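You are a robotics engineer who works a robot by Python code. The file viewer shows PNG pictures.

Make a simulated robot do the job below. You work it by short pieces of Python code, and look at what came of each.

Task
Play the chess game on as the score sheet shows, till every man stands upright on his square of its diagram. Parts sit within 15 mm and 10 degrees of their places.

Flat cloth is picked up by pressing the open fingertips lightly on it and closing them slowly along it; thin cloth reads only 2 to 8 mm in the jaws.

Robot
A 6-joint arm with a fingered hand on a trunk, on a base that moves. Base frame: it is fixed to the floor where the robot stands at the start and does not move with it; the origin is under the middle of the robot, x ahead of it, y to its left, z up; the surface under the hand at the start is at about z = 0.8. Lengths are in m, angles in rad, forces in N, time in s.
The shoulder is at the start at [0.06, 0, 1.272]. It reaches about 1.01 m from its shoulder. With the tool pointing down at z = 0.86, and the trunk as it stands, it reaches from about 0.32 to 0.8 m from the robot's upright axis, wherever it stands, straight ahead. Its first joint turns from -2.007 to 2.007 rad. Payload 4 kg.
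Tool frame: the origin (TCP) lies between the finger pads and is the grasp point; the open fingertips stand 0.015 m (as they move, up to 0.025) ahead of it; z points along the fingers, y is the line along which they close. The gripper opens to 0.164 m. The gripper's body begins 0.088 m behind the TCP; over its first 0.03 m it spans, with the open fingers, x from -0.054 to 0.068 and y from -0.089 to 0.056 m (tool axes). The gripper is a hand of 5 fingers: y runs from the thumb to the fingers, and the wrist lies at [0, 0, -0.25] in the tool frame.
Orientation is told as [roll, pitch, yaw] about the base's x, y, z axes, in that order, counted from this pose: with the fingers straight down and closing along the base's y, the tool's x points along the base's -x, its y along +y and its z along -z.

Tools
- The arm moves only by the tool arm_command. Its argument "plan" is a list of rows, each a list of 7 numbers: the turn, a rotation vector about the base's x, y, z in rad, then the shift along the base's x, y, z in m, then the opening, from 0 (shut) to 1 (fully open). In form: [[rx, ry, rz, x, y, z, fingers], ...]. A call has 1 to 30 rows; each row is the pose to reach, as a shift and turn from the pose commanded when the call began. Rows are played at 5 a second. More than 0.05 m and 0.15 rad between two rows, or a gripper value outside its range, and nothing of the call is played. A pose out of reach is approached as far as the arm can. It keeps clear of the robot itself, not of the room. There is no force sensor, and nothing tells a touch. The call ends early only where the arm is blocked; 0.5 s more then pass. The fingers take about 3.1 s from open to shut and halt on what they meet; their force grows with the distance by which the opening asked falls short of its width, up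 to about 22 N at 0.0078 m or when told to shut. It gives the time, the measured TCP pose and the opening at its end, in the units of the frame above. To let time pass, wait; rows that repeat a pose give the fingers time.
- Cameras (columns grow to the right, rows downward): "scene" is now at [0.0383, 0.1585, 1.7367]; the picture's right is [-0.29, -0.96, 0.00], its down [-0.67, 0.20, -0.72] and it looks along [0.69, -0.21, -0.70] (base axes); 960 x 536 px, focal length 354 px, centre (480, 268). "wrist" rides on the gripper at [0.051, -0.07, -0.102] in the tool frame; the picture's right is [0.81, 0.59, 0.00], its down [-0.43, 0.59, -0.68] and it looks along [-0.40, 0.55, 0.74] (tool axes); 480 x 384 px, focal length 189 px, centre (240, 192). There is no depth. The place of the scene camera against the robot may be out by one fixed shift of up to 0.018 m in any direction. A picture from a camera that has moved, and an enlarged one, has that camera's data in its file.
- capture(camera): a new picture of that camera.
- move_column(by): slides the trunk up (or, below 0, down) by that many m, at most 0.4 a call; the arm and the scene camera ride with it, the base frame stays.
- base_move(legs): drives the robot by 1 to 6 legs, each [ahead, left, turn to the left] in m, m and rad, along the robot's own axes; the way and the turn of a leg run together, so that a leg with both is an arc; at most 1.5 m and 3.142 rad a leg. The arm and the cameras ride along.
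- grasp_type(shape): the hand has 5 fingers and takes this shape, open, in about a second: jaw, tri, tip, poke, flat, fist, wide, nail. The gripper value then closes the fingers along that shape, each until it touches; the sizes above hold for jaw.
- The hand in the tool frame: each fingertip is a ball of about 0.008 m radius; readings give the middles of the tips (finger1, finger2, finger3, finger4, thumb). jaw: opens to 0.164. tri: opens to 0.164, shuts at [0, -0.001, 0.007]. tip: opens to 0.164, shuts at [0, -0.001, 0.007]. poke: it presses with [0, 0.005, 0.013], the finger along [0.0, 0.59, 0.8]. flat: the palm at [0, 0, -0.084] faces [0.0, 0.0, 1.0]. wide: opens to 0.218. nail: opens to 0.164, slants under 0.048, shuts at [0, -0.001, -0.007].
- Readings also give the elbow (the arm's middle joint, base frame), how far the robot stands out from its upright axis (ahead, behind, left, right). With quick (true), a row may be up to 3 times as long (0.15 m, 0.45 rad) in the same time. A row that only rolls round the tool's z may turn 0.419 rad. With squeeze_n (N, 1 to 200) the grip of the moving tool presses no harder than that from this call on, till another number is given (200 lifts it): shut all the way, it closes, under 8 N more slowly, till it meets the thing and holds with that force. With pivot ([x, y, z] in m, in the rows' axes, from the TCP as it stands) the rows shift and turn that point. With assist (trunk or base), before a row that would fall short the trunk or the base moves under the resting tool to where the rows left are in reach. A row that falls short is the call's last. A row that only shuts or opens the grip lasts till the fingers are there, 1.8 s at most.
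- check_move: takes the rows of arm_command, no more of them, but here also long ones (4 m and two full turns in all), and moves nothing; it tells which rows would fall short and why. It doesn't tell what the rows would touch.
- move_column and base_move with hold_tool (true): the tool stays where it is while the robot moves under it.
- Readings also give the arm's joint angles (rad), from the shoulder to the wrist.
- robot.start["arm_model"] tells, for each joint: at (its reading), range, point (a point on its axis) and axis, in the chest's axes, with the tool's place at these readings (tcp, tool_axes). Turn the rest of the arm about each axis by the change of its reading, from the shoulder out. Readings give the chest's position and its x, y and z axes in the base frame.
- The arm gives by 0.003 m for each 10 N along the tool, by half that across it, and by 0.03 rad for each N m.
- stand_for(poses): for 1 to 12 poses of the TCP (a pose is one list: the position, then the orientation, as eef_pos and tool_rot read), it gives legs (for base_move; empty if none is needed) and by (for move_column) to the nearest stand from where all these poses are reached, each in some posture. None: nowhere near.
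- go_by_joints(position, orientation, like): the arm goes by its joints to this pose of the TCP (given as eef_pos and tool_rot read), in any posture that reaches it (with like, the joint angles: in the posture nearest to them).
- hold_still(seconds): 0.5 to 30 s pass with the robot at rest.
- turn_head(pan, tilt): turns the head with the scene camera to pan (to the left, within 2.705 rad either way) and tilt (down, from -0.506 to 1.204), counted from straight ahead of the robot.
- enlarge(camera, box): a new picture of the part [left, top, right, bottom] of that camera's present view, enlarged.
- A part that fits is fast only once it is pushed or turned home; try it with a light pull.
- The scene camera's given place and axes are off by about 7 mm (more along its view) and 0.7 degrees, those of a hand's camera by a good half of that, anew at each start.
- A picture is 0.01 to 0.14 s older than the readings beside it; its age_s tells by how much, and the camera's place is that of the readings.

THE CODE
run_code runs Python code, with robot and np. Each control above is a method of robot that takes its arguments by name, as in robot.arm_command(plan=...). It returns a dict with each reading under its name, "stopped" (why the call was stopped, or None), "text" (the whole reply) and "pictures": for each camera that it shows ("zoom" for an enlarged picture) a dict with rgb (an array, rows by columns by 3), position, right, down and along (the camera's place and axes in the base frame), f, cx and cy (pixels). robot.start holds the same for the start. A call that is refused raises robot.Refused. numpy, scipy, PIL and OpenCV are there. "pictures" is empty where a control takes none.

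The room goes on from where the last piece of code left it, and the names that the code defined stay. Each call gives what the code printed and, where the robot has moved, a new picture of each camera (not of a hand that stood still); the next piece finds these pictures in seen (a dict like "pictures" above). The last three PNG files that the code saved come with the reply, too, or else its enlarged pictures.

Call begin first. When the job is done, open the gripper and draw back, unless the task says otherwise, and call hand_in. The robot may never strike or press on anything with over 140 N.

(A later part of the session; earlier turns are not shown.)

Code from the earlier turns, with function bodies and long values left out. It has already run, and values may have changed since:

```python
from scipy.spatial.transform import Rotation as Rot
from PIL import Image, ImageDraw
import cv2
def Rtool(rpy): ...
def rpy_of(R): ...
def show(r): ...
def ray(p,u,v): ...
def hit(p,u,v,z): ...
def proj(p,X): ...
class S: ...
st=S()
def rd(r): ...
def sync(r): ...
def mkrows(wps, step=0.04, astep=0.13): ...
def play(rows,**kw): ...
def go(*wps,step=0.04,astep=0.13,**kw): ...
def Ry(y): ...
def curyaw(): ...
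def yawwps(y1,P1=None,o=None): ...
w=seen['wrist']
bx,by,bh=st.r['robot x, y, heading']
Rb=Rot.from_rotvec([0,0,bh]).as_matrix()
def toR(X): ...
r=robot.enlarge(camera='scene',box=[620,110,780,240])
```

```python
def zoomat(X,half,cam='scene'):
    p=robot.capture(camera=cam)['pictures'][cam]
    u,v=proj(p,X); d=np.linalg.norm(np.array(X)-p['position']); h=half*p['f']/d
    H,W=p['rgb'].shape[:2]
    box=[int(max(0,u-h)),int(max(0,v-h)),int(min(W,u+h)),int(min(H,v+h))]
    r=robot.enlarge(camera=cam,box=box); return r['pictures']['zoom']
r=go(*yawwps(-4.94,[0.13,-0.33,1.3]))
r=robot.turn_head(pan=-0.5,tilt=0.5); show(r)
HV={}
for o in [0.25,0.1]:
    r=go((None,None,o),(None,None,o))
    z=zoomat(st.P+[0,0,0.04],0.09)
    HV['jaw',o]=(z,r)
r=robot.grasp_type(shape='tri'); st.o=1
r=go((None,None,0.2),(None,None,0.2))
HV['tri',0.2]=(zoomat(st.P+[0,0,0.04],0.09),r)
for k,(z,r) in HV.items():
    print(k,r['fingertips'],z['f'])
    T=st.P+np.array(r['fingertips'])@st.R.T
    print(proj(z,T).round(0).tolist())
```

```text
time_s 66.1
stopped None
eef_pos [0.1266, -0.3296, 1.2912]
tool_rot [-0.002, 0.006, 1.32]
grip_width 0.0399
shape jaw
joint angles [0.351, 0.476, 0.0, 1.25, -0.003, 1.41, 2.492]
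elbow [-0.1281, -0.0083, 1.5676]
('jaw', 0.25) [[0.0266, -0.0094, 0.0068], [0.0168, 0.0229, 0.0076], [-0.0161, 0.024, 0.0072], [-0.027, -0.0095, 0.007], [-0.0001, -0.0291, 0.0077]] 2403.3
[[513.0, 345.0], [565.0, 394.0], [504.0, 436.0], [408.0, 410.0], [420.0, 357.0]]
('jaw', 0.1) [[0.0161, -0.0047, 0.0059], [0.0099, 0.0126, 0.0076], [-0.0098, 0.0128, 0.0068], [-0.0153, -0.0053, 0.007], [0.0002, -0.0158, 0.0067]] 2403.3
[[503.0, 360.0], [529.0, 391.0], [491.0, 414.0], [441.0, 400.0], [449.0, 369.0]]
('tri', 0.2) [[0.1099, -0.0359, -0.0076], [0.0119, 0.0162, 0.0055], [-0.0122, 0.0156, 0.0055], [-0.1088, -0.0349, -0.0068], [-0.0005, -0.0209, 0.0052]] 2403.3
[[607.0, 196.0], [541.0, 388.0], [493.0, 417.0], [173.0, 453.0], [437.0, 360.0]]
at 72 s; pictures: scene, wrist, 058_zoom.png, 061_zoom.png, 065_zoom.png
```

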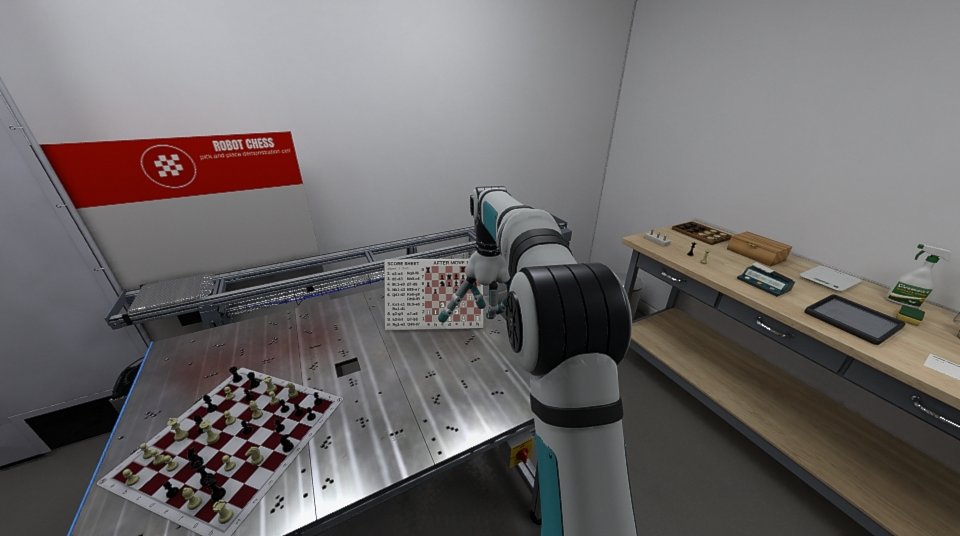

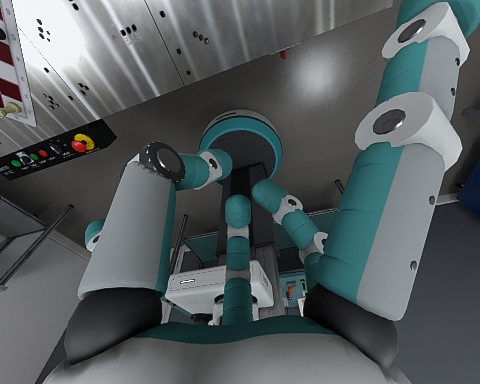

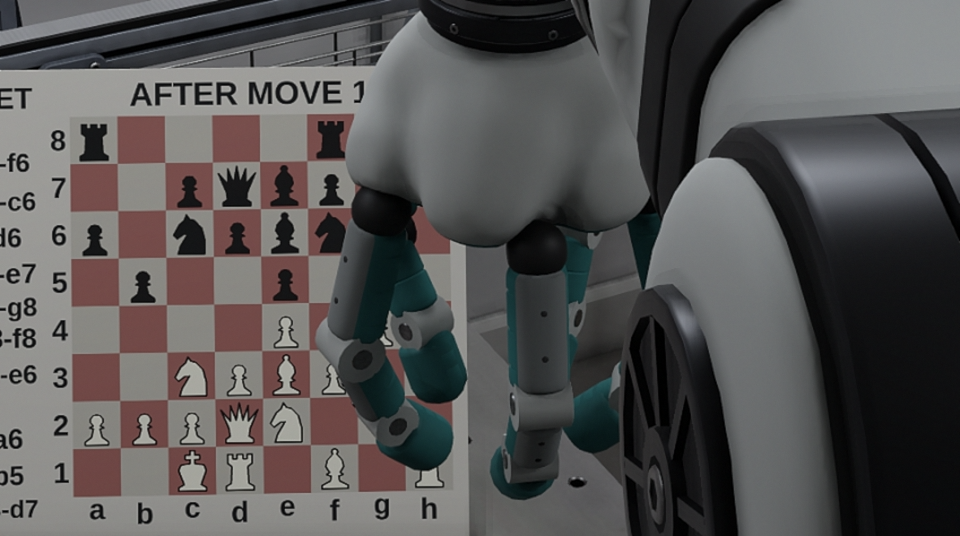

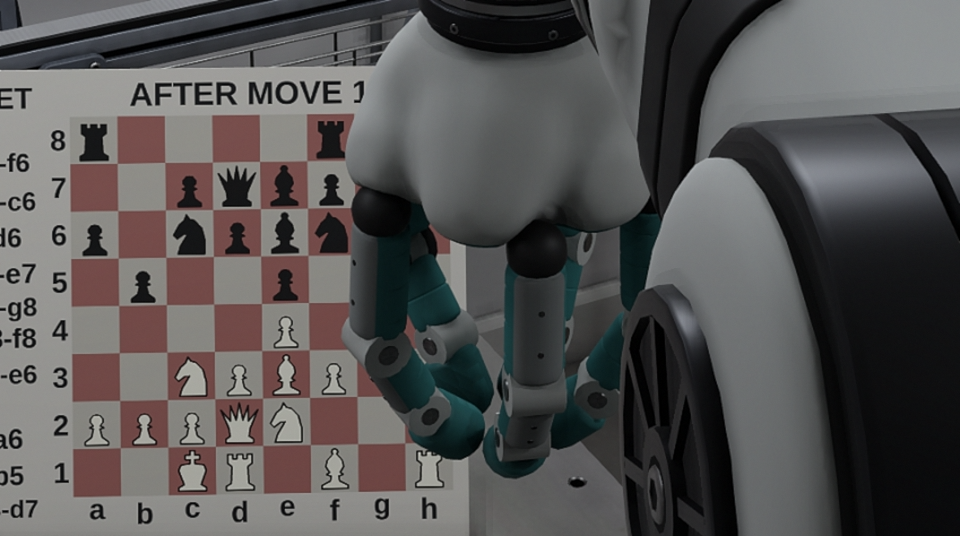

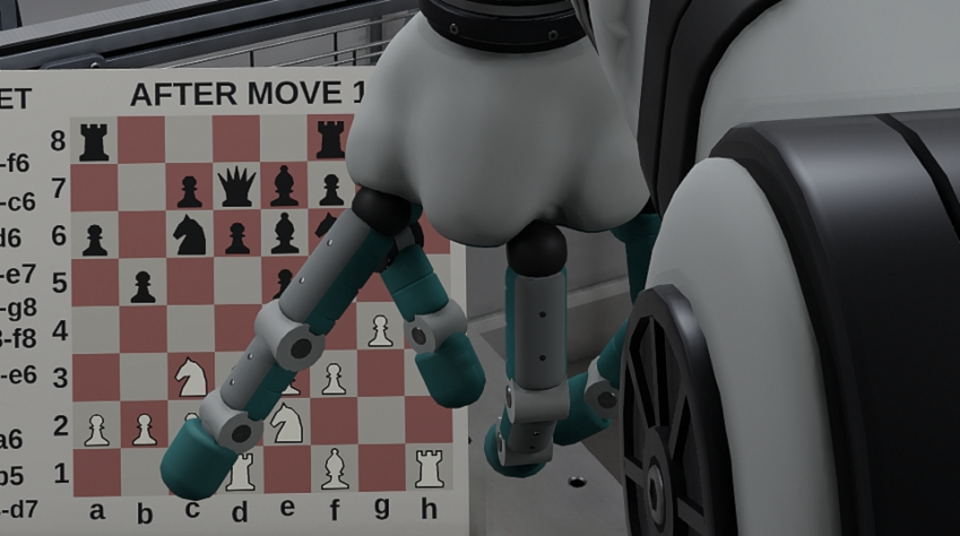

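```python
sync(st.r); show(st.r)
def inplane(z,uv,phi,off,shift):
    d=st.R.T@ray(z,uv[0]-shift[0],uv[1]-shift[1]); o=st.R.T@(z['position']-st.P)
    e=np.array([np.cos(phi),np.sin(phi),0]); n=np.array([-np.sin(phi),np.cos(phi),0])
    sg=np.sign(o@n); t=(sg*off-o@n)/(d@n); X=o+t*d
    return np.array([X@e,X[2]])
phi=np.radians(198)
for k,pts in {('jaw',0.25):[(379,212),(361,359),(398,427),(424,440)],('jaw',0.1):[(379,212),(388,355),(429,415),(455,430)],('tri',0.2):[(379,212),(300,348),(240,432),(192,470)]}.items():
    z,r=HV[k]
    print(proj(z,st.P+np.array(r['fingertips'])@st.R.T).round(0).tolist())
    J=np.array([inplane(z,p_,phi,o_,(20,22)) for p_,o_ in zip(pts,[0,0.0085,0.0075,0])])
    print(k,J.round(4).tolist(),np.linalg.norm(np.diff(J,axis=0),axis=1).round(4))
print(np.linalg.norm(z['position']-st.P)/z['f'])
```

```text
time_s 72.2
stopped None
eef_pos [0.1266, -0.3296, 1.2912]
tool_rot [-0.002, 0.006, 1.32]
grip_width 0.0321
shape tri
joint angles [0.351, 0.476, 0.0, 1.25, -0.003, 1.41, 2.492]
elbow [-0.1281, -0.0083, 1.5676]
[[522.0, 369.0], [573.0, 420.0], [510.0, 462.0], [415.0, 434.0], [430.0, 380.0]]
('jaw', 0.25) [[0.048, -0.0948], [0.0596, -0.0479], [0.0464, -0.0163], [0.0332, -0.0018]] [0.0483 0.0342 0.0197]
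[[512.0, 384.0], [537.0, 416.0], [498.0, 439.0], [448.0, 424.0], [458.0, 392.0]]
('jaw', 0.1) [[0.048, -0.0948], [0.05, -0.0464], [0.035, -0.0173], [0.0214, -0.0019]] [0.0484 0.0328 0.0205]
[[620.0, 219.0], [549.0, 413.0], [499.0, 442.0], [180.0, 476.0], [446.0, 384.0]]
('tri', 0.2) [[0.048, -0.0948], [0.0806, -0.0587], [0.1019, -0.033], [0.116, -0.0182]] [0.0486 0.0334 0.0205]
0.0003442848016369463
at 72 s; pictures: none, as the robot has not moved
```

```python
r=robot.grasp_type(shape='jaw'); st.o=1
r=go(*yawwps(-2.4,[0.03,-0.22,1.2],1.0)); show(r)
r=robot.turn_head(pan=-0.2,tilt=1.0)
r=robot.base_move(legs=[[0,0,0.55],[0.38,0.02,0]]); print(r['text']); sync(r)
```

```text
time_s 77.6
stopped None
eef_pos [0.0269, -0.2185, 1.2002]
tool_rot [0.001, -0.003, -2.401]
grip_width 0.1639
shape jaw
joint angles [0.37, 0.133, 0.0, 1.953, -0.002, 1.052, -0.093]
elbow [-0.2003, 0.0767, 1.6143]
time_s: 83.8
eef_pos: [0.5649, 0.0322, 1.2002]
tool_rot: [0.0, -0.001, -1.853]
grip_width: 0.1639
shape: jaw
fingertips: [[0.0857, -0.0285, 0.0073], [0.0536, 0.0731, 0.0071], [-0.0533, 0.0731, 0.0073], [-0.0863, -0.0273, 0.0064], [-0.0002, -0.0897, 0.0069]]
joint angles: [0.37, 0.134, 0.0, 1.951, -0.002, 1.054, -0.089]
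elbow: [0.2173, 0.1628, 1.6144]
trunk travel left (down, up): [-0.8, 0.19]
robot x, y, heading: [0.0762, 0.1962, -0.002]
stands out: [0.584, 0.326, 0.309, 0.311]
chest position: [0.0787, 0.1982, 1.2724]
chest axes: [[1.0, -0.0006, -0.0012], [0.0006, 1.0, -0.0003], [0.0012, 0.0003, 1.0]]
head pan, tilt: [-0.201, 1.0]
at 84 s; pictures: scene, wrist
```

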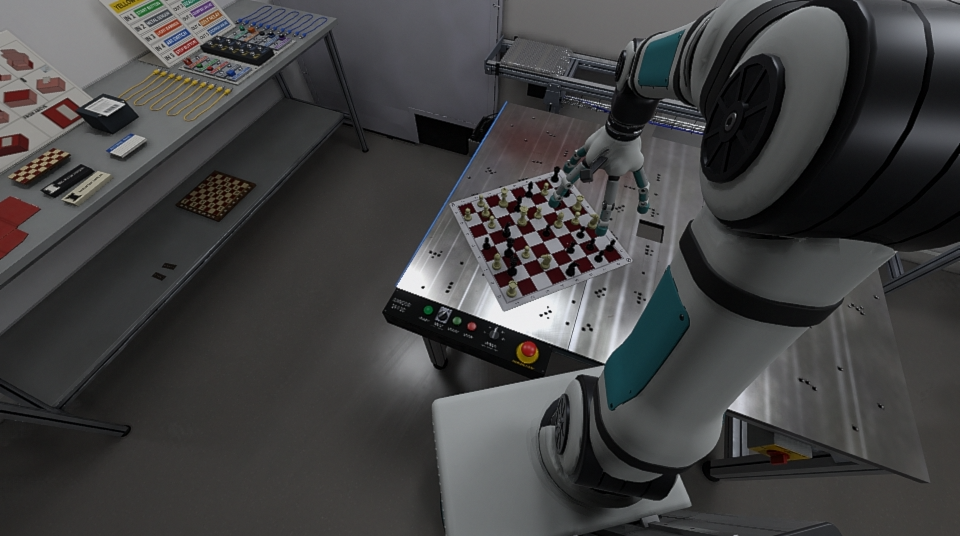

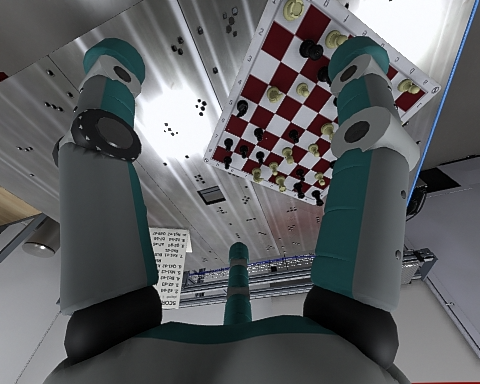

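```python
p=seen['scene']
for uv in [(533,381),(545,368),(552,345),(384,322),(385,308),(600,362)]:
    print(uv,hit(p,*uv,0.8).round(3),hit(p,*uv,0.73).round(3))
print('leg',hit(p,441,367,0.0).round(3))
r=robot.base_move(legs=[[0.18,0.0,0]]); print(r['text']); sync(r)
r=go(*yawwps(-2.4,[0.6,-0.22,1.2],1.0)); show(r)
r=robot.turn_head(pan=-0.4,tilt=1.0)
```

```text
(533, 381) [0.313 0.185 0.8  ] [0.33  0.171 0.73 ]
(545, 368) [0.339 0.145 0.8  ] [0.358 0.128 0.73 ]
(552, 345) [0.395 0.108 0.8  ] [0.418 0.089 0.73 ]
(384, 322) [0.553 0.548 0.8  ] [0.588 0.562 0.73 ]
(385, 308) [0.596 0.543 0.8  ] [0.634 0.556 0.73 ]
(600, 362) [ 0.326 -0.001  0.8  ] [ 0.343 -0.029  0.73 ]
leg [0.653 0.447 0.   ]
time_s: 85.9
eef_pos: [0.7484, 0.0339, 1.1997]
tool_rot: [-0.001, -0.001, -1.846]
grip_width: 0.1639
shape: jaw
fingertips: [[0.0857, -0.0285, 0.0073], [0.0536, 0.0731, 0.0071], [-0.0533, 0.0731, 0.0073], [-0.0863, -0.0273, 0.0064], [-0.0002, -0.0897, 0.0069]]
joint angles: [0.37, 0.134, 0.0, 1.951, -0.002, 1.054, -0.089]
elbow: [0.399, 0.1661, 1.6152]
trunk travel left (down, up): [-0.8, 0.19]
robot x, y, heading: [0.2577, 0.1974, 0.007]
stands out: [0.584, 0.32, 0.308, 0.311]
chest position: [0.2597, 0.1981, 1.2717]
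chest axes: [[1.0, 0.003, -0.0013], [-0.003, 1.0, -0.0003], [0.0013, 0.0003, 1.0]]
head pan, tilt: [-0.201, 1.0]
time_s 88.7
stopped None
eef_pos [0.5996, -0.2199, 1.2018]
tool_rot [0.002, -0.005, -2.402]
grip_width 0.1639
shape jaw
joint angles [0.981, 0.25, 0.0, 1.799, -0.005, 1.091, -0.145]
elbow [0.3867, 0.0927, 1.6064]
at 90 s; pictures: scene, wrist
```

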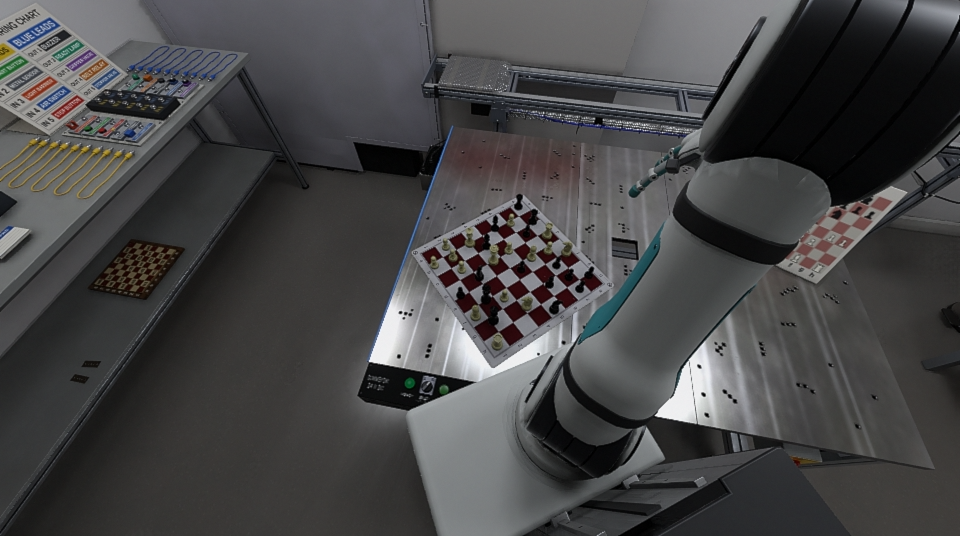

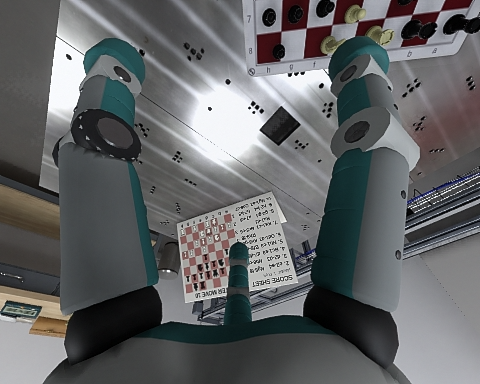

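```python
def bigpic(cam,box,nx,ny,k):
    base=robot.capture(camera=cam)['pictures'][cam]
    l,t,rr,b=box
    W,H=int((rr-l)*k),int((b-t)*k)
    out=np.zeros((H,W,3),np.uint8)
    P=dict(base); P['f']=base['f']*k; P['cx']=(base['cx']-l)*k; P['cy']=(base['cy']-t)*k
    for j in range(ny):
        for i in range(nx):
            bb=[l+(rr-l)*i/nx,t+(b-t)*j/ny,l+(rr-l)*(i+1)/nx,t+(b-t)*(j+1)/ny]
            Hh,Ww=base['rgb'].shape[:2]
            z=robot.enlarge(camera=cam,box=[max(0,int(bb[0])-1),max(0,int(bb[1])-1),min(Ww,int(np.ceil(bb[2]))+1),min(Hh,int(np.ceil(bb[3]))+1)])['pictures']['zoom']
            s_=P['f']/z['f']
            # continuous coords: pixel i covers [i,i+1]
            M=np.array([[s_,0,P['cx']-s_*z['cx']+0.5*s_-0.5],[0,s_,P['cy']-s_*z['cy']+0.5*s_-0.5]])
            wv=cv2.warpAffine(z['rgb'],M,(W,H),flags=cv2.INTER_LINEAR,borderMode=cv2.BORDER_REPLICATE)
            x0,x1,y0,y1=[int(round(q)) for q in ((bb[0]-l)*k,(bb[2]-l)*k,(bb[1]-t)*k,(bb[3]-t)*k)]
            out[y0:y1,x0:x1]=wv[y0:y1,x0:x1]
    P['rgb']=out; P['tcp']=np.array(st.r['eef_pos']); P['R']=Rtool(st.r['tool_rot']); P['cmdP']=st.P.copy(); P['cmdR']=st.R.copy(); P['cam']=cam
    return P
def bright(im,g=0.65): return (255*(im/255.)**g).astype(np.uint8)
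S0=bigpic('scene',[405,188,620,372],2,3,6)
Image.fromarray(bright(S0['rgb'])).save('s0.png')
print(S0['rgb'].shape)
```

```text
(1104, 1290, 3)
at 90 s; pictures: s0.png
```

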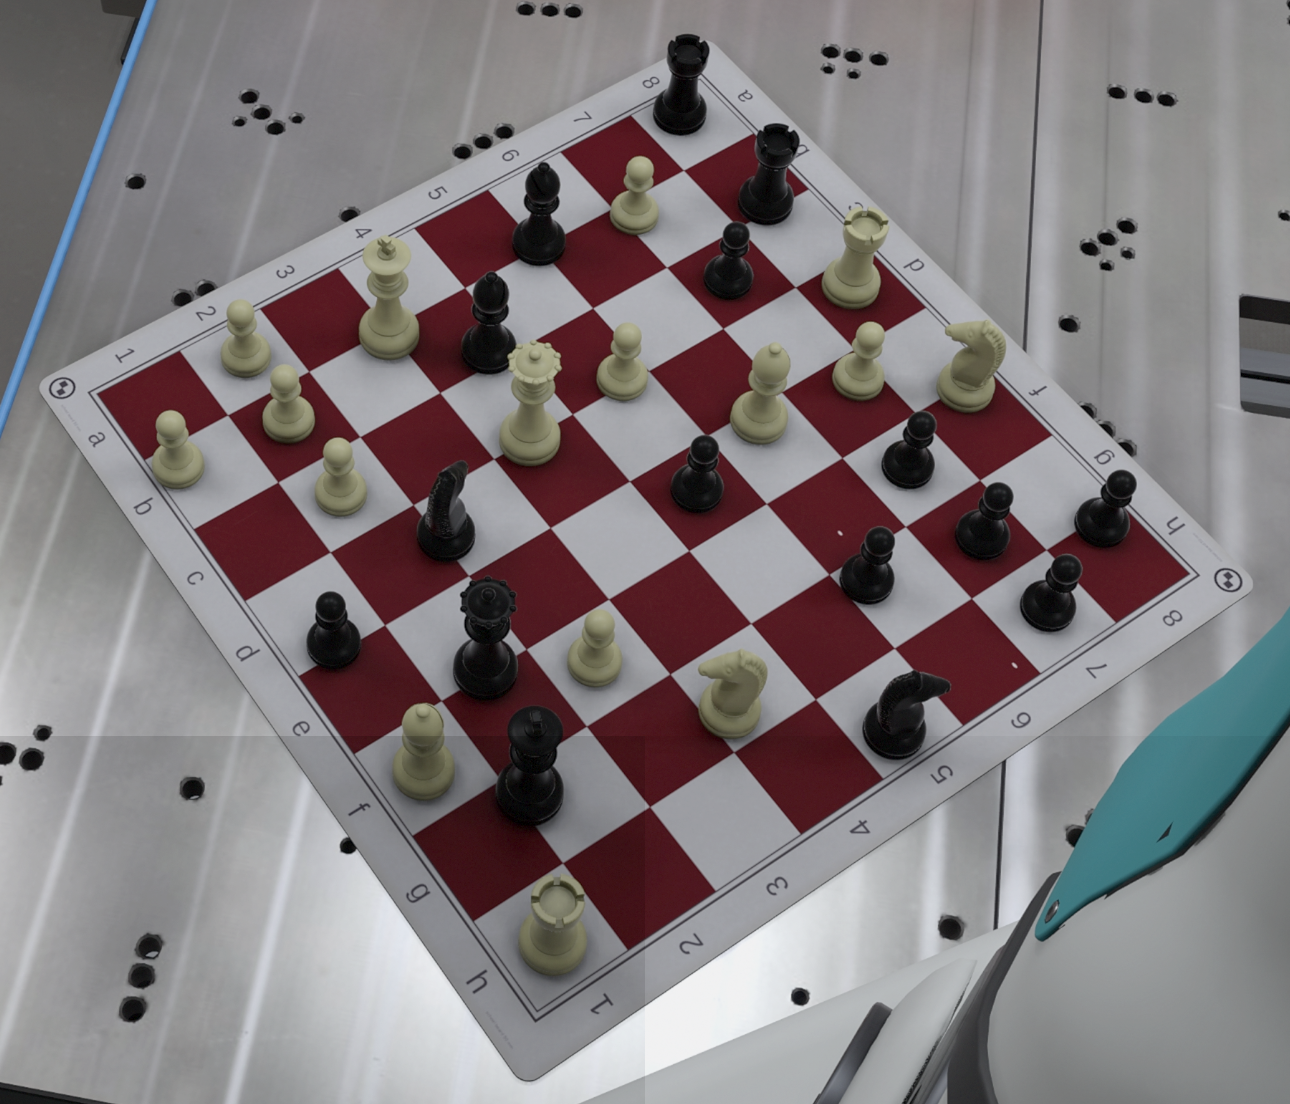

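```python
from scipy.optimize import least_squares
from scipy import ndimage as ndi
GR=np.array([(i,j) for i in range(1,8) for j in range(1,8)],float)
def Happ(H,x):
    y=np.c_[x,np.ones(len(x))]@H.T; return y[:,:2]/y[:,2:]
def corners(im,H,win=None,thr=0.93):
    g=im[...,1].astype(np.float32); g=cv2.GaussianBlur(g,(0,0),0.8)
    out=[];hh,ww=g.shape
    tt=np.linspace(-0.13,0.13,14); TX,TY=np.meshgrid(tt,tt); T=np.c_[TX.ravel(),TY.ravel()]
    T=T[(abs(T)>0.02).all(1)]
    for ij in GR:
        hv=H@np.array([*ij,1])
        uv=Happ(H,ij[None])[0]
        sz=min(np.linalg.norm(Happ(H,(ij+d)[None])[0]-uv) for d in ([0.1,0],[0,0.1]))*10
        wn=int(max(3,min(12,sz*0.12))) if win is None else win
        if not(2*wn+3<uv[0]<ww-2*wn-3 and 2*wn+3<uv[1]<hh-2*wn-3): continue
        q=cv2.cornerSubPix(g,np.float32([[uv-0.5]]),(wn,wn),(-1,-1),(3,40,0.005))[0,0]+0.5
        pts=Happ(H,ij+T)-uv+q-0.5
        val=ndi.map_coordinates(g,[pts[:,1],pts[:,0]],order=1,mode='nearest')
        tm=np.sign(T[:,0]*T[:,1])*(-1 if (ij.sum()%2==0) else 1)
        cc=np.corrcoef(val,tm)[0,1] if val.std()>2 else 0
        if cc>thr and np.linalg.norm(q-uv)>1e-4: out.append([*ij,*q])
    return np.array(out).reshape(-1,4)
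def fitH(im,H,thr=0.93):
    for it in range(2):
        C=corners(im,H,thr=thr)
        if len(C)<6: return H,C
        H,m=cv2.findHomography(C[:,:2],C[:,2:],cv2.RANSAC,1.5); C=C[m.ravel()>0]
    return H,C
H0,_=cv2.findHomography(np.float32([[0,0],[8,8],[8,0],[7,1],[1,1],[1,7],[7,7]]),np.float32([[98,393],[1189,574],[540,1010],[563,863],[229,415],[685,170],[1046,551]]))
H0,C0=fitH(S0['rgb'],H0); print(len(C0),np.abs(Happ(H0,C0[:,:2])-C0[:,2:]).max())
W=np.array([hit(S0,u,v,0.8) for u,v in C0[:,2:]])
A=np.linalg.lstsq(np.c_[C0[:,:2],np.ones(len(C0))],W,rcond=None)[0]; print(A,np.linalg.norm(A[:2],axis=1))
WV=[]
def wview():
    robot.hold_still(seconds=0.5)
    P=bigpic('wrist',[0,0,480,300],3,2,3); WV.append(P); return P
r=go(*yawwps(-2.4,[0.72,0.05,1.2],1.0)); r=go(([0.72,0.05,1.0],None,None)); show(r)
P=wview(); Image.fromarray(P['rgb']).save('w0.png')
```

```text
32 0.5877719965816368
[[-4.90148334e-02 -9.77702170e-03  1.59144921e-16]
 [ 9.84673848e-03 -4.87906419e-02 -2.49800181e-16]
 [ 9.38477829e-01  2.74107660e-01  8.00000000e-01]] [0.04998044 0.04977434]
time_s 93.9
stopped None
eef_pos [0.7185, 0.0485, 1.0017]
tool_rot [-0.001, -0.008, -2.403]
grip_width 0.1639
shape jaw
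joint angles [0.356, 0.428, 0.0, 2.166, -0.009, 0.55, 0.485]
elbow [0.4911, 0.1335, 1.5773]
at 94 s; pictures: scene, wrist, w0.png
```

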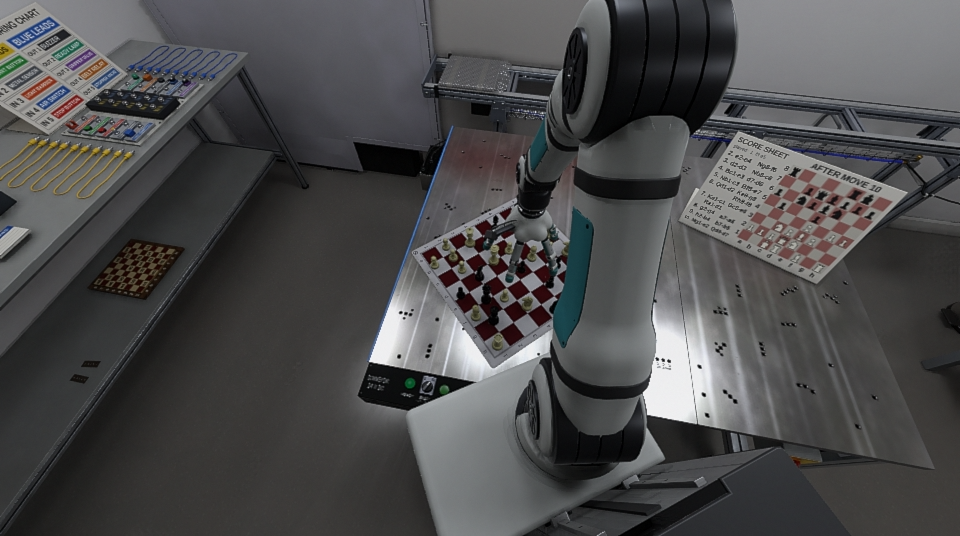

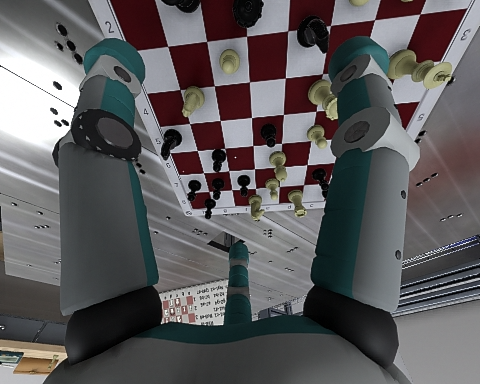

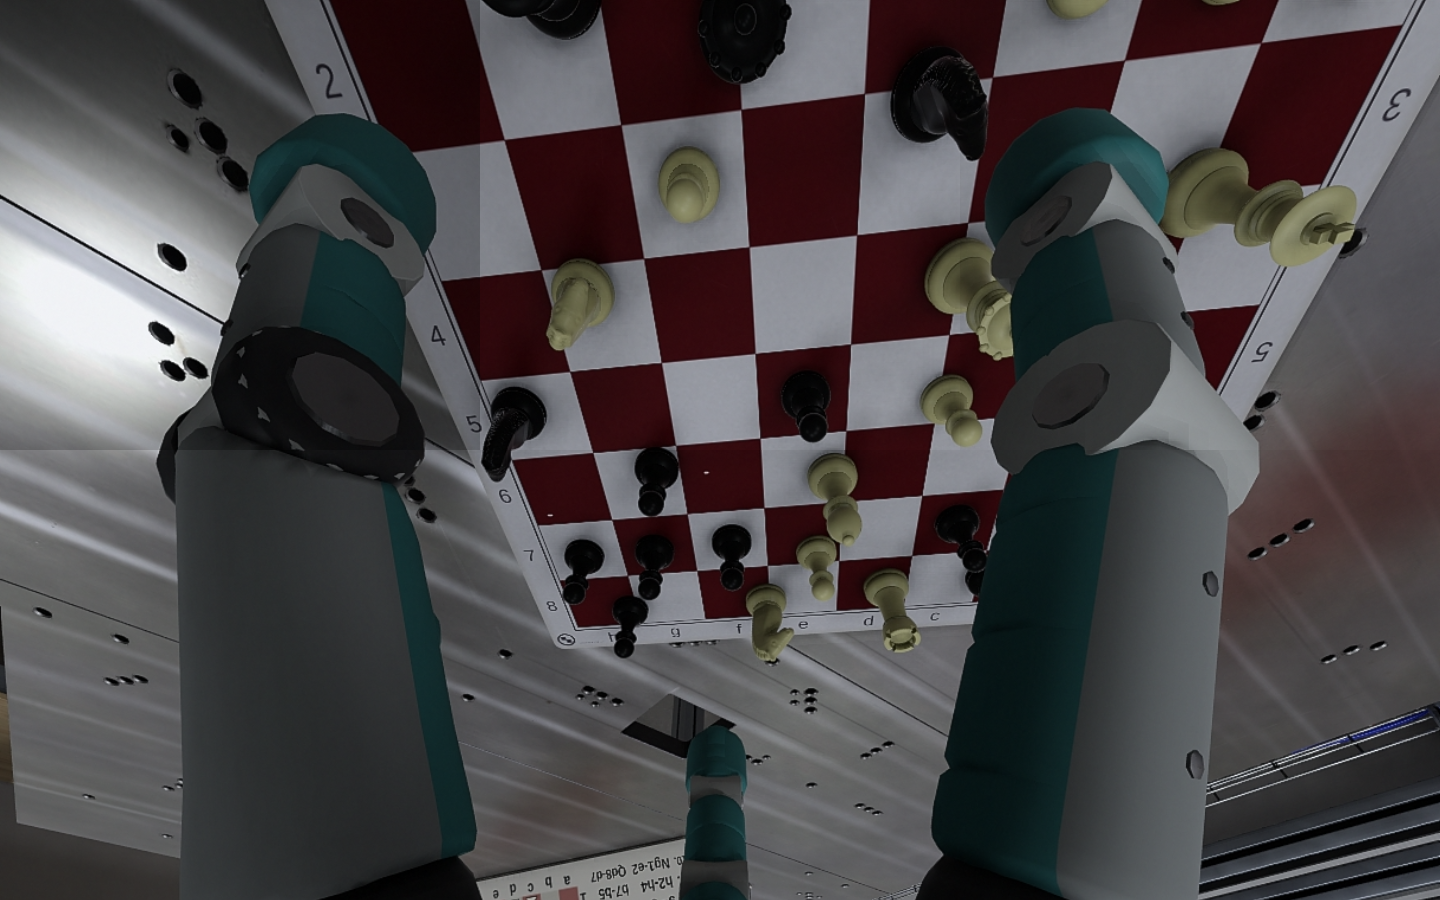

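```python
def Rty(yaw,tilt=(0,0)): return Rot.from_rotvec([tilt[0],tilt[1],0]).as_matrix()@Ry(yaw)
for P_,y in [([0.8,0.0,0.98],-3.4),([0.84,0.04,0.98],-4.4),([0.8,0.1,0.98],-2.6),([0.8,0.1,0.98],-1.5),([0.76,0.05,0.98],-0.5),([0.78,-0.02,0.98],0.5),([0.9,0.0,0.98],0.2),([0.72,0.12,0.98],-1.0)]:
    r=go(*yawwps(y,P_)); wview(); print(r['eef_pos'],r['tool_rot'],r['joint angles'])
for P_,y,t in [([0.78,0.05,1.03],-1.0,(0,0.4)),([0.78,0.05,1.03],-1.0,(0.4,0)),([0.78,0.05,1.03],-1.0,(-0.4,0)),([0.78,0.05,1.03],-2.4,(-0.4,0)),([0.78,0.05,1.03],-3.6,(0,-0.3))]:
    r=go((P_,Rty(y,t),None)); wview(); print(r['eef_pos'],r['tool_rot'],r['joint angles'])
r=go(([0.78,0.05,1.03],Ry(-2.4),None))
```

```text
[0.799, -0.0015, 0.9817] [0.008, -0.003, 2.875] [0.394, 0.646, 0.0, 1.847, -0.01, 0.649, 1.454]
[0.839, 0.0393, 0.98] [0.002, 0.002, 1.882] [0.298, 0.693, 0.0, 1.759, -0.007, 0.688, 2.539]
[0.7989, 0.0991, 0.9796] [0.001, -0.008, -2.597] [0.204, 0.592, 0.0, 1.95, -0.01, 0.602, 0.833]
[0.8001, 0.0997, 0.9807] [0.0, -0.001, -1.501] [0.206, 0.588, 0.0, 1.955, -0.002, 0.597, -0.271]
[0.7583, 0.0507, 0.9805] [-0.001, 0.002, -0.5] [0.33, 0.543, 0.0, 2.04, 0.003, 0.56, -1.398]
[0.778, -0.0196, 0.979] [0.007, 0.0, 0.501] [0.449, 0.628, 0.0, 1.883, 0.007, 0.634, -2.522]
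[0.8995, 0.0005, 0.9812] [-0.003, 0.0, 0.195] [0.332, 0.836, 0.0, 1.482, -0.002, 0.824, -2.093]
[0.718, 0.1216, 0.9805] [0.003, -0.005, -1.001] [0.194, 0.442, 0.0, 2.232, -0.003, 0.461, -0.757]
[0.778, 0.05, 1.0317] [-0.341, 0.21, -1.036] [0.264, 0.696, 0.0, 1.646, -0.108, 1.185, -0.771]
[0.7795, 0.0509, 1.0305] [0.229, 0.332, -0.96] [0.496, 0.586, 0.0, 1.85, 0.442, 0.948, -1.367]
[0.7795, 0.0514, 1.0308] [-0.217, -0.333, -0.964] [0.113, 0.468, 0.0, 2.054, -0.656, 0.677, -0.15]
[0.7783, 0.0496, 1.0315] [0.308, -0.271, -2.443] [0.11, 0.471, 0.0, 2.053, -0.667, 0.686, 1.262]
[0.7789, 0.0499, 1.0306] [-0.133, 0.27, 2.661] [0.368, 0.358, 0.0, 2.211, 0.344, 0.307, 1.354]
at 131 s; pictures: scene, wrist, 208_zoom.png, 209_zoom.png, 210_zoom.png
```

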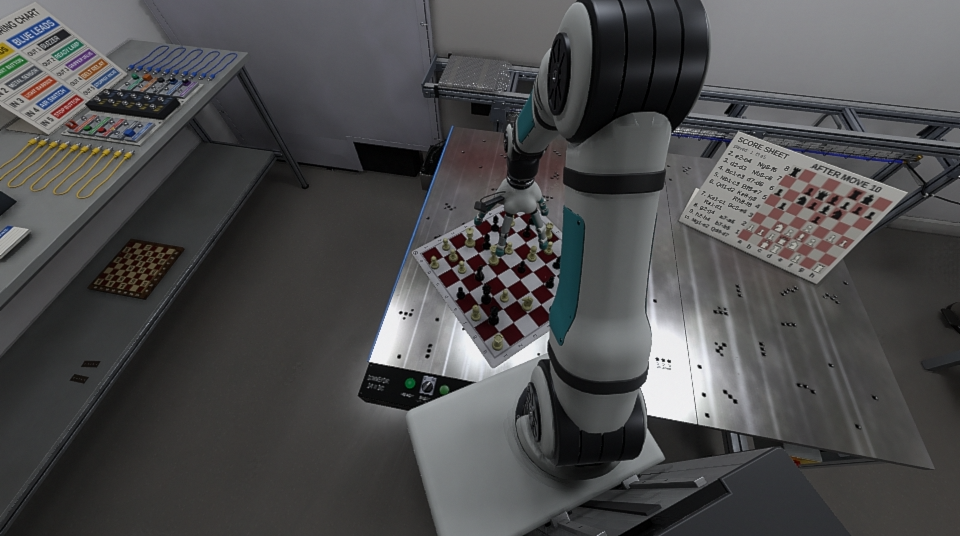

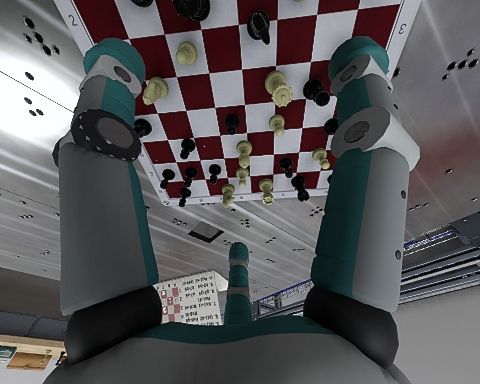

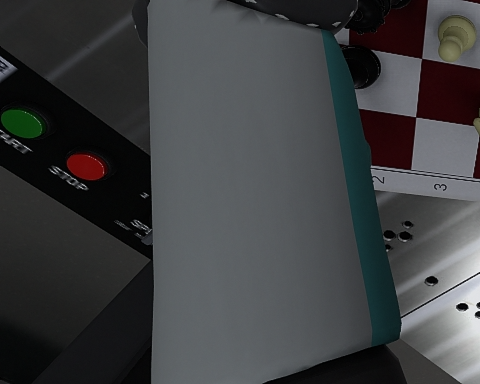

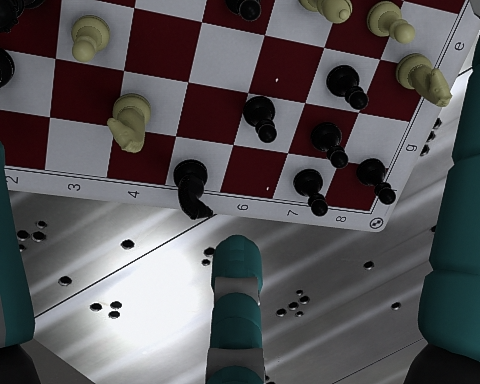

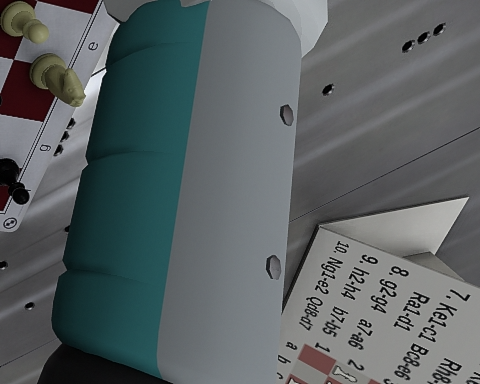

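```python
SQ=0.05
BP=np.array([0.9385,0.2741,0.8,np.arctan2(-0.0098,-0.049)])
def Rboard(bp=None):
    bp=BP if bp is None else bp
    return Rot.from_rotvec([0,0,bp[3]]).as_matrix()
def b2w(Xb,bp=None):   # board frame in metres -> base
    bp=BP if bp is None else bp
    return np.asarray(Xb,float)@Rboard(bp).T+bp[:3]
def w2b(X): return (np.asarray(X,float)-BP[:3])@Rboard()
def camR(p):
    M=np.array([p['right'],p['down'],p['along']]).T
    U,_,Vt=np.linalg.svd(M); return U@Vt
def Kof(p): return np.array([[p['f'],0,p['cx']],[0,p['f'],p['cy']],[0,0,1.]])
def Hfrom(K,Rc,tc):  # camera pose in board frame
    E=Rc.T; t=-E@tc
    return K@np.c_[E[:,0]*SQ,E[:,1]*SQ,t]
def pnp(p,Rc,tc,search=True,thr=0.9):
    K=Kof(p); best=None
    shifts=[(0,0)]+([(a,b) for a in (-0.008,0,0.008) for b in (-0.008,0,0.008) if a or b] if search else [])
    for sx,sy in shifts:
        C=corners(p['rgb'],Hfrom(K,Rc,tc+[sx,sy,0]),thr=thr)
        if best is None or len(C)>len(best): best=C
    C=best
    if len(C)<4: return None
    for it in range(2):
        def res(x):
            return (Happ(Hfrom(K,Rot.from_rotvec(x[:3]).as_matrix()@Rc,tc+x[3:]),C[:,:2])-C[:,2:]).ravel()
        so=least_squares(res,np.zeros(6),loss='soft_l1',f_scale=0.4,x_scale=0.01)
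        Rc=Rot.from_rotvec(so.x[:3]).as_matrix()@Rc; tc=tc+so.x[3:]
        rms=np.sqrt(np.mean(so.fun**2))
        if it==0:
            C2=corners(p['rgb'],Hfrom(K,Rc,tc),thr=thr)
            if len(C2)>=4: C=C2
    p['Rc'],p['tc'],p['C'],p['rms']=Rc,tc,C,rms
    return p
for p in WV+[S0]:
    q=pnp(p,Rboard().T@camR(p),w2b(p['position']))
    if q is None: print('fail'); continue
    print(len(p['C']),round(p['rms'],2),(b2w(p['tc'])-p['position']).round(4),Rot.from_matrix(camR(p).T@Rboard()@p['Rc']).as_rotvec().round(4))
```

```text
27 0.16 [-0.0068  0.0053 -0.0029] [ 0.0079 -0.0106  0.0081]
23 0.16 [-0.0039  0.0011 -0.0027] [ 0.0065 -0.0105  0.0087]
28 0.18 [-0.0057 -0.003  -0.0025] [ 0.0067 -0.0093  0.0101]
31 0.18 [-0.0042  0.0052 -0.0036] [ 0.005  -0.0117  0.0084]
25 0.18 [-0.0087  0.0046 -0.004 ] [ 0.0078 -0.0098  0.0074]
fail
24 0.15 [-0.0115 -0.0016 -0.0024] [ 0.0065 -0.0106  0.0073]
21 0.16 [-0.0133 -0.0019 -0.0036] [ 0.0069 -0.0098  0.0081]
fail
36 0.16 [-0.0113  0.0044 -0.0023] [ 0.0067 -0.0082  0.0106]
20 0.16 [-0.0112  0.0043 -0.002 ] [ 0.0041 -0.011   0.0083]
fail
18 0.16 [-0.0063  0.0048 -0.0052] [ 0.0053 -0.0137  0.0049]
32 0.17 [-0.0041  0.0012 -0.0019] [ 0.0033 -0.0076  0.0091]
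34 0.26 [0.005  0.0045 0.0056] [-0.0049  0.0062 -0.0009]
at 131 s; pictures: none, as the robot has not moved
```

```python
def solveHE(views):
    def res(x):
        bp=x[:4]; dt=x[4:7]; dR=Rot.from_rotvec(x[7:10]).as_matrix(); sc=x[10]; out=[]
        for p in views:
            Rm=camR(p); Rw=Rboard(bp)@p['Rc']; tw=b2w(p['tc']*sc,bp)
            out+=list((tw-(p['position']+Rm@dt))/0.0008)+list(Rot.from_matrix(Rw@(Rm@dR).T).as_rotvec()/0.002)
        out+=list(dt/0.005)
        return np.array(out)
    so=least_squares(res,np.r_[BP,np.zeros(6),1.0])
    cov=np.linalg.inv(so.jac.T@so.jac)
    print(so.x.round(4),np.sqrt(np.diag(cov)).round(4)); print(so.fun[:-3].reshape(-1,6).round(1))
    return so.x
x=solveHE([p for p in WV if 'tc' in p])
BP=x[:4].copy(); DT=x[4:7].copy(); DR=Rot.from_rotvec(x[7:10]).as_matrix()
def wguess(p):
    Rm=camR(p); return Rboard().T@Rm@DR, w2b(p['position']+Rm@DT)
for p in WV:
    if 'tc' not in p: print(pnp(p,*wguess(p)) is not None)
x=solveHE([p for p in WV if 'tc' in p])
BP=x[:4].copy(); DT=x[4:7].copy(); DR=Rot.from_rotvec(x[7:10]).as_matrix()
for p in WV: print((p['R'].T@(p['position']-p['tcp'])).round(4),(p['tcp']-p['cmdP']).round(4),Rot.from_matrix(p['R']@p['cmdR'].T).as_rotvec().round(3))
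```

```text
[ 9.4470e-01  2.7420e-01  8.0300e-01 -2.9351e+00  1.9000e-03 -2.7000e-03
 -2.3000e-03  6.4000e-03 -4.5000e-03  1.6000e-03  1.0001e+00] [0.0009 0.0011 0.0014 0.0023 0.0004 0.0007 0.001  0.0006 0.0016 0.0018
 0.0043]
[[-1.2 -0.5  0.4  0.7  0.1  0.1]
 [ 0.5 -0.3  0.6 -0.1 -0.1 -0.1]
 [ 0.1 -0.3  0.8 -1.   0.2 -0.2]
 [ 0.7  0.9 -0.5 -0.7  0.4 -0.4]
 [ 0.7 -0.9 -1.   0.3  0.6  0.6]
 [ 0.5  0.1  1.  -0.1 -0.3  0.4]
 [-1.  -0.2 -0.6 -0.1  0.3  0.3]
 [-0.1  0.7 -0.5 -0.2  0.  -0.3]
 [ 0.8  0.2  0.4 -0.2  0.7 -0.2]
 [-0.9  0.  -0.8 -0.8  0.3 -0.3]
 [-0.1  0.3  0.1 -0.7  0.7  0.3]]
True
True
True
[ 9.4430e-01  2.7310e-01  8.0460e-01 -2.9354e+00  2.1000e-03 -2.2000e-03
 -2.3000e-03  6.5000e-03 -4.7000e-03  1.8000e-03  9.9570e-01] [0.0007 0.0009 0.0012 0.002  0.0003 0.0007 0.0009 0.0005 0.0014 0.0015
 0.0037]
[[-0.8 -0.7  0.4  0.6  0.1  0.1]
 [ 0.5  0.1  0.8 -0.2 -0.1 -0.1]
 [ 0.2 -0.2  0.9 -1.1  0.2 -0.2]
 [ 0.6  0.5 -0.4 -0.8  0.4 -0.4]
 [ 0.8 -1.6 -0.9  0.3  0.5  0.6]
 [-0.8  0.1 -1.1 -0.4  0.5  0.3]
 [ 1.1  0.3  1.1 -0.  -0.3  0.4]
 [-1.  -0.3 -0.4 -0.1  0.3  0.3]
 [-0.5  0.8  0.3  0.2  0.1  0. ]
 [-0.1  0.2 -0.6 -0.2 -0.  -0.3]
 [ 1.1  0.1  0.2 -0.2  0.6 -0.2]
 [-0.5  1.   0.6 -0.3 -0.4 -0.4]
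 [-0.8 -0.6 -0.8 -0.9  0.4 -0.3]
 [ 0.4  0.4 -0.1 -0.8  0.8  0.3]]
[ 0.0537 -0.0705 -0.1018] [-0.0015 -0.0015  0.0017] [-0.005  0.007 -0.003]
[ 0.051  -0.0715 -0.1004] [-0.001  -0.0015  0.0017] [-0.007  0.005 -0.008]
[ 0.0501 -0.0714 -0.1021] [-0.001  -0.0007  0.    ] [-0.003  0.001 -0.001]
[ 0.0518 -0.0702 -0.1031] [-0.0011 -0.0009 -0.0004] [-0.005  0.006  0.003]
[ 0.0529 -0.0713 -0.1034] [ 0.0001 -0.0003  0.0007] [-0.001 -0.    -0.001]
[ 0.0504 -0.0693 -0.1035] [-0.0017  0.0007  0.0005] [0.    0.002 0.   ]
[ 0.0501 -0.0701 -0.1023] [-0.002   0.0004 -0.001 ] [0.006 0.003 0.001]
[ 0.0504 -0.0701 -0.1028] [-0.0005  0.0005  0.0012] [-0.003 -0.001 -0.005]
[ 0.0502 -0.0704 -0.1019] [-0.002   0.0016  0.0005] [-0.003 -0.005 -0.001]
[ 0.0517 -0.0701 -0.1025] [-0.002   0.      0.0017] [-0.001 -0.002  0.001]
[ 0.0522 -0.0706 -0.1025] [-0.0005  0.0009  0.0005] [ 0.001 -0.004  0.001]
[ 0.0496 -0.0702 -0.1018] [-0.0005  0.0014  0.0008] [ 0.005 -0.005  0.   ]
[ 0.053  -0.07   -0.1034] [-0.0017 -0.0004  0.0015] [-0.007  0.    -0.001]
[ 0.0512 -0.0717 -0.1019] [-0.0011 -0.0001  0.0006] [-0.003 -0.    -0.005]
at 131 s; pictures: none, as the robot has not moved
```

```python
def solveHE(views,verbose=False):
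    def res(x):
        bp=x[:4]; dt=x[4:7]; dR=Rot.from_rotvec(x[7:10]).as_matrix(); out=[]
        for p in views:
            Rm=camR(p); Rw=Rboard(bp)@p['Rc']; tw=b2w(p['tc'],bp)
            out+=list((tw-(p['position']+Rm@dt))/0.0008)+list(Rot.from_matrix(Rw@(Rm@dR).T).as_rotvec()/0.0012)
        out+=list(dt/0.005)
        return np.array(out)
    so=least_squares(res,np.r_[BP,np.zeros(6)])
    cov=np.linalg.inv(so.jac.T@so.jac)
    print(so.x.round(4),np.sqrt(np.diag(cov)).round(4))
    return so.x
x=solveHE(WV); BP=x[:4].copy(); DT=x[4:7].copy(); DR=Rot.from_rotvec(x[7:10]).as_matrix()
def bproj(p,X):
    Y=(np.asarray(X,float)-p['tc'])@p['Rc']
    return np.stack([p['cx']+p['f']*Y[...,0]/Y[...,2],p['cy']+p['f']*Y[...,1]/Y[...,2]],-1)
def bhit(p,u,v,z):
    d=p['Rc']@np.array([(u-p['cx'])/p['f'],(v-p['cy'])/p['f'],1]); return p['tc']+d*(z-p['tc'][2])/d[2]
init={'WP_b1':(178,465),'WP_a2':(246,354),'WP_b2':(289,419),'WP_c2':(341,491),'WK':(389,333),'WQ':(530,438),'WP_c5':(622,377),'WP_b7':(634,212),'WR_c8':(852,284),'WB_e6':(760,418),'WP_e7':(859,377),'WN_e8':(966,387),'WP_f3':(595,662),'WB_f1':(424,770),'WR_h1':(553,945),'WN_g4':(730,712),
'BR_a8':(680,110),'BR_b8':(766,199),'BB_a6':(539,240),'BB_b4':(488,348),'BP_c7':(729,275),'BP_e5':(698,488),'BP_f7':(908,465),'BP_g7':(983,536),'BP_h7':(1049,607),'BP_h8':(1103,523),'BP_g6':(868,580),'BN_h5':(895,731),'BN_d3':(446,535),'BP_d1':(334,645),'BQ':(485,669),'BK':(530,794)}
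M={k:bhit(S0,*uv,0.004)[:2] for k,uv in init.items()}
for k in M: print(k,(M[k]/SQ).round(2))
# low view from the rank-1 side (left), over bare table
print(b2w([0.3,-0.14,0]),b2w([0.15,-0.13,0]))
r=go(*yawwps(-2.3,[0.68,0.35,1.0])); r=go(([0.68,0.35,0.87],None,None)); show(r)
robot.hold_still(seconds=0.5)
L1=bigpic('wrist',[140,130,340,320],3,3,6); pnp(L1,*wguess(L1)); print(len(L1['C']),L1['rms'])
Image.fromarray(bright(L1['rgb'])).save('l1.png')
```

```text
[ 9.4490e-01  2.7410e-01  8.0380e-01 -2.9354e+00  2.1000e-03 -2.3000e-03
 -2.9000e-03  6.5000e-03 -4.7000e-03  1.8000e-03] [0.0004 0.0003 0.0009 0.0013 0.0003 0.0006 0.0007 0.0003 0.0009 0.001 ]
WP_b1 [1.29 0.24]
WP_a2 [0.48 1.54]
WP_b2 [1.44 1.48]
WP_c2 [2.49 1.45]
WK [1.09 2.95]
WQ [3.03 3.43]
WP_c5 [2.94 4.68]
WP_b7 [1.22 6.12]
WR_c8 [3.34 7.49]
WB_e6 [4.16 5.56]
WP_e7 [4.34 6.76]
WN_e8 [5.07 7.61]
WP_f3 [5.51 2.45]
WB_f1 [5.53 0.44]
WR_h1 [7.61 0.45]
WN_g4 [6.67 3.2 ]
BR_a8 [0.3  7.47]
BR_b8 [1.89 7.46]
BB_a6 [0.95 5.02]
BB_b4 [1.85 3.72]
BP_c7 [2.5  6.46]
BP_e5 [4.49 4.5 ]
BP_f7 [5.47 6.46]
BP_g7 [6.54 6.53]
BP_h7 [7.52 6.52]
BP_h8 [7.1  7.64]
BP_g6 [6.29 5.24]
BN_h5 [7.7  4.38]
BN_d3 [3.52 2.05]
BP_d1 [3.94 0.45]
BQ [4.98 1.52]
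BK [6.29 1.12]
[0.6226038  0.34965346 0.8037535 ] [0.77147276 0.37058268 0.8037535 ]
time_s 135.0
stopped None
eef_pos [0.6796, 0.3514, 0.871]
tool_rot [0.001, -0.002, -2.301]
grip_width 0.1639
shape jaw
joint angles [-0.398, 0.73, 0.0, 2.192, -0.005, 0.218, 1.136]
elbow [0.561, 0.3013, 1.5093]
16 0.11105268613118842
at 136 s; pictures: scene, wrist, l1.png
```

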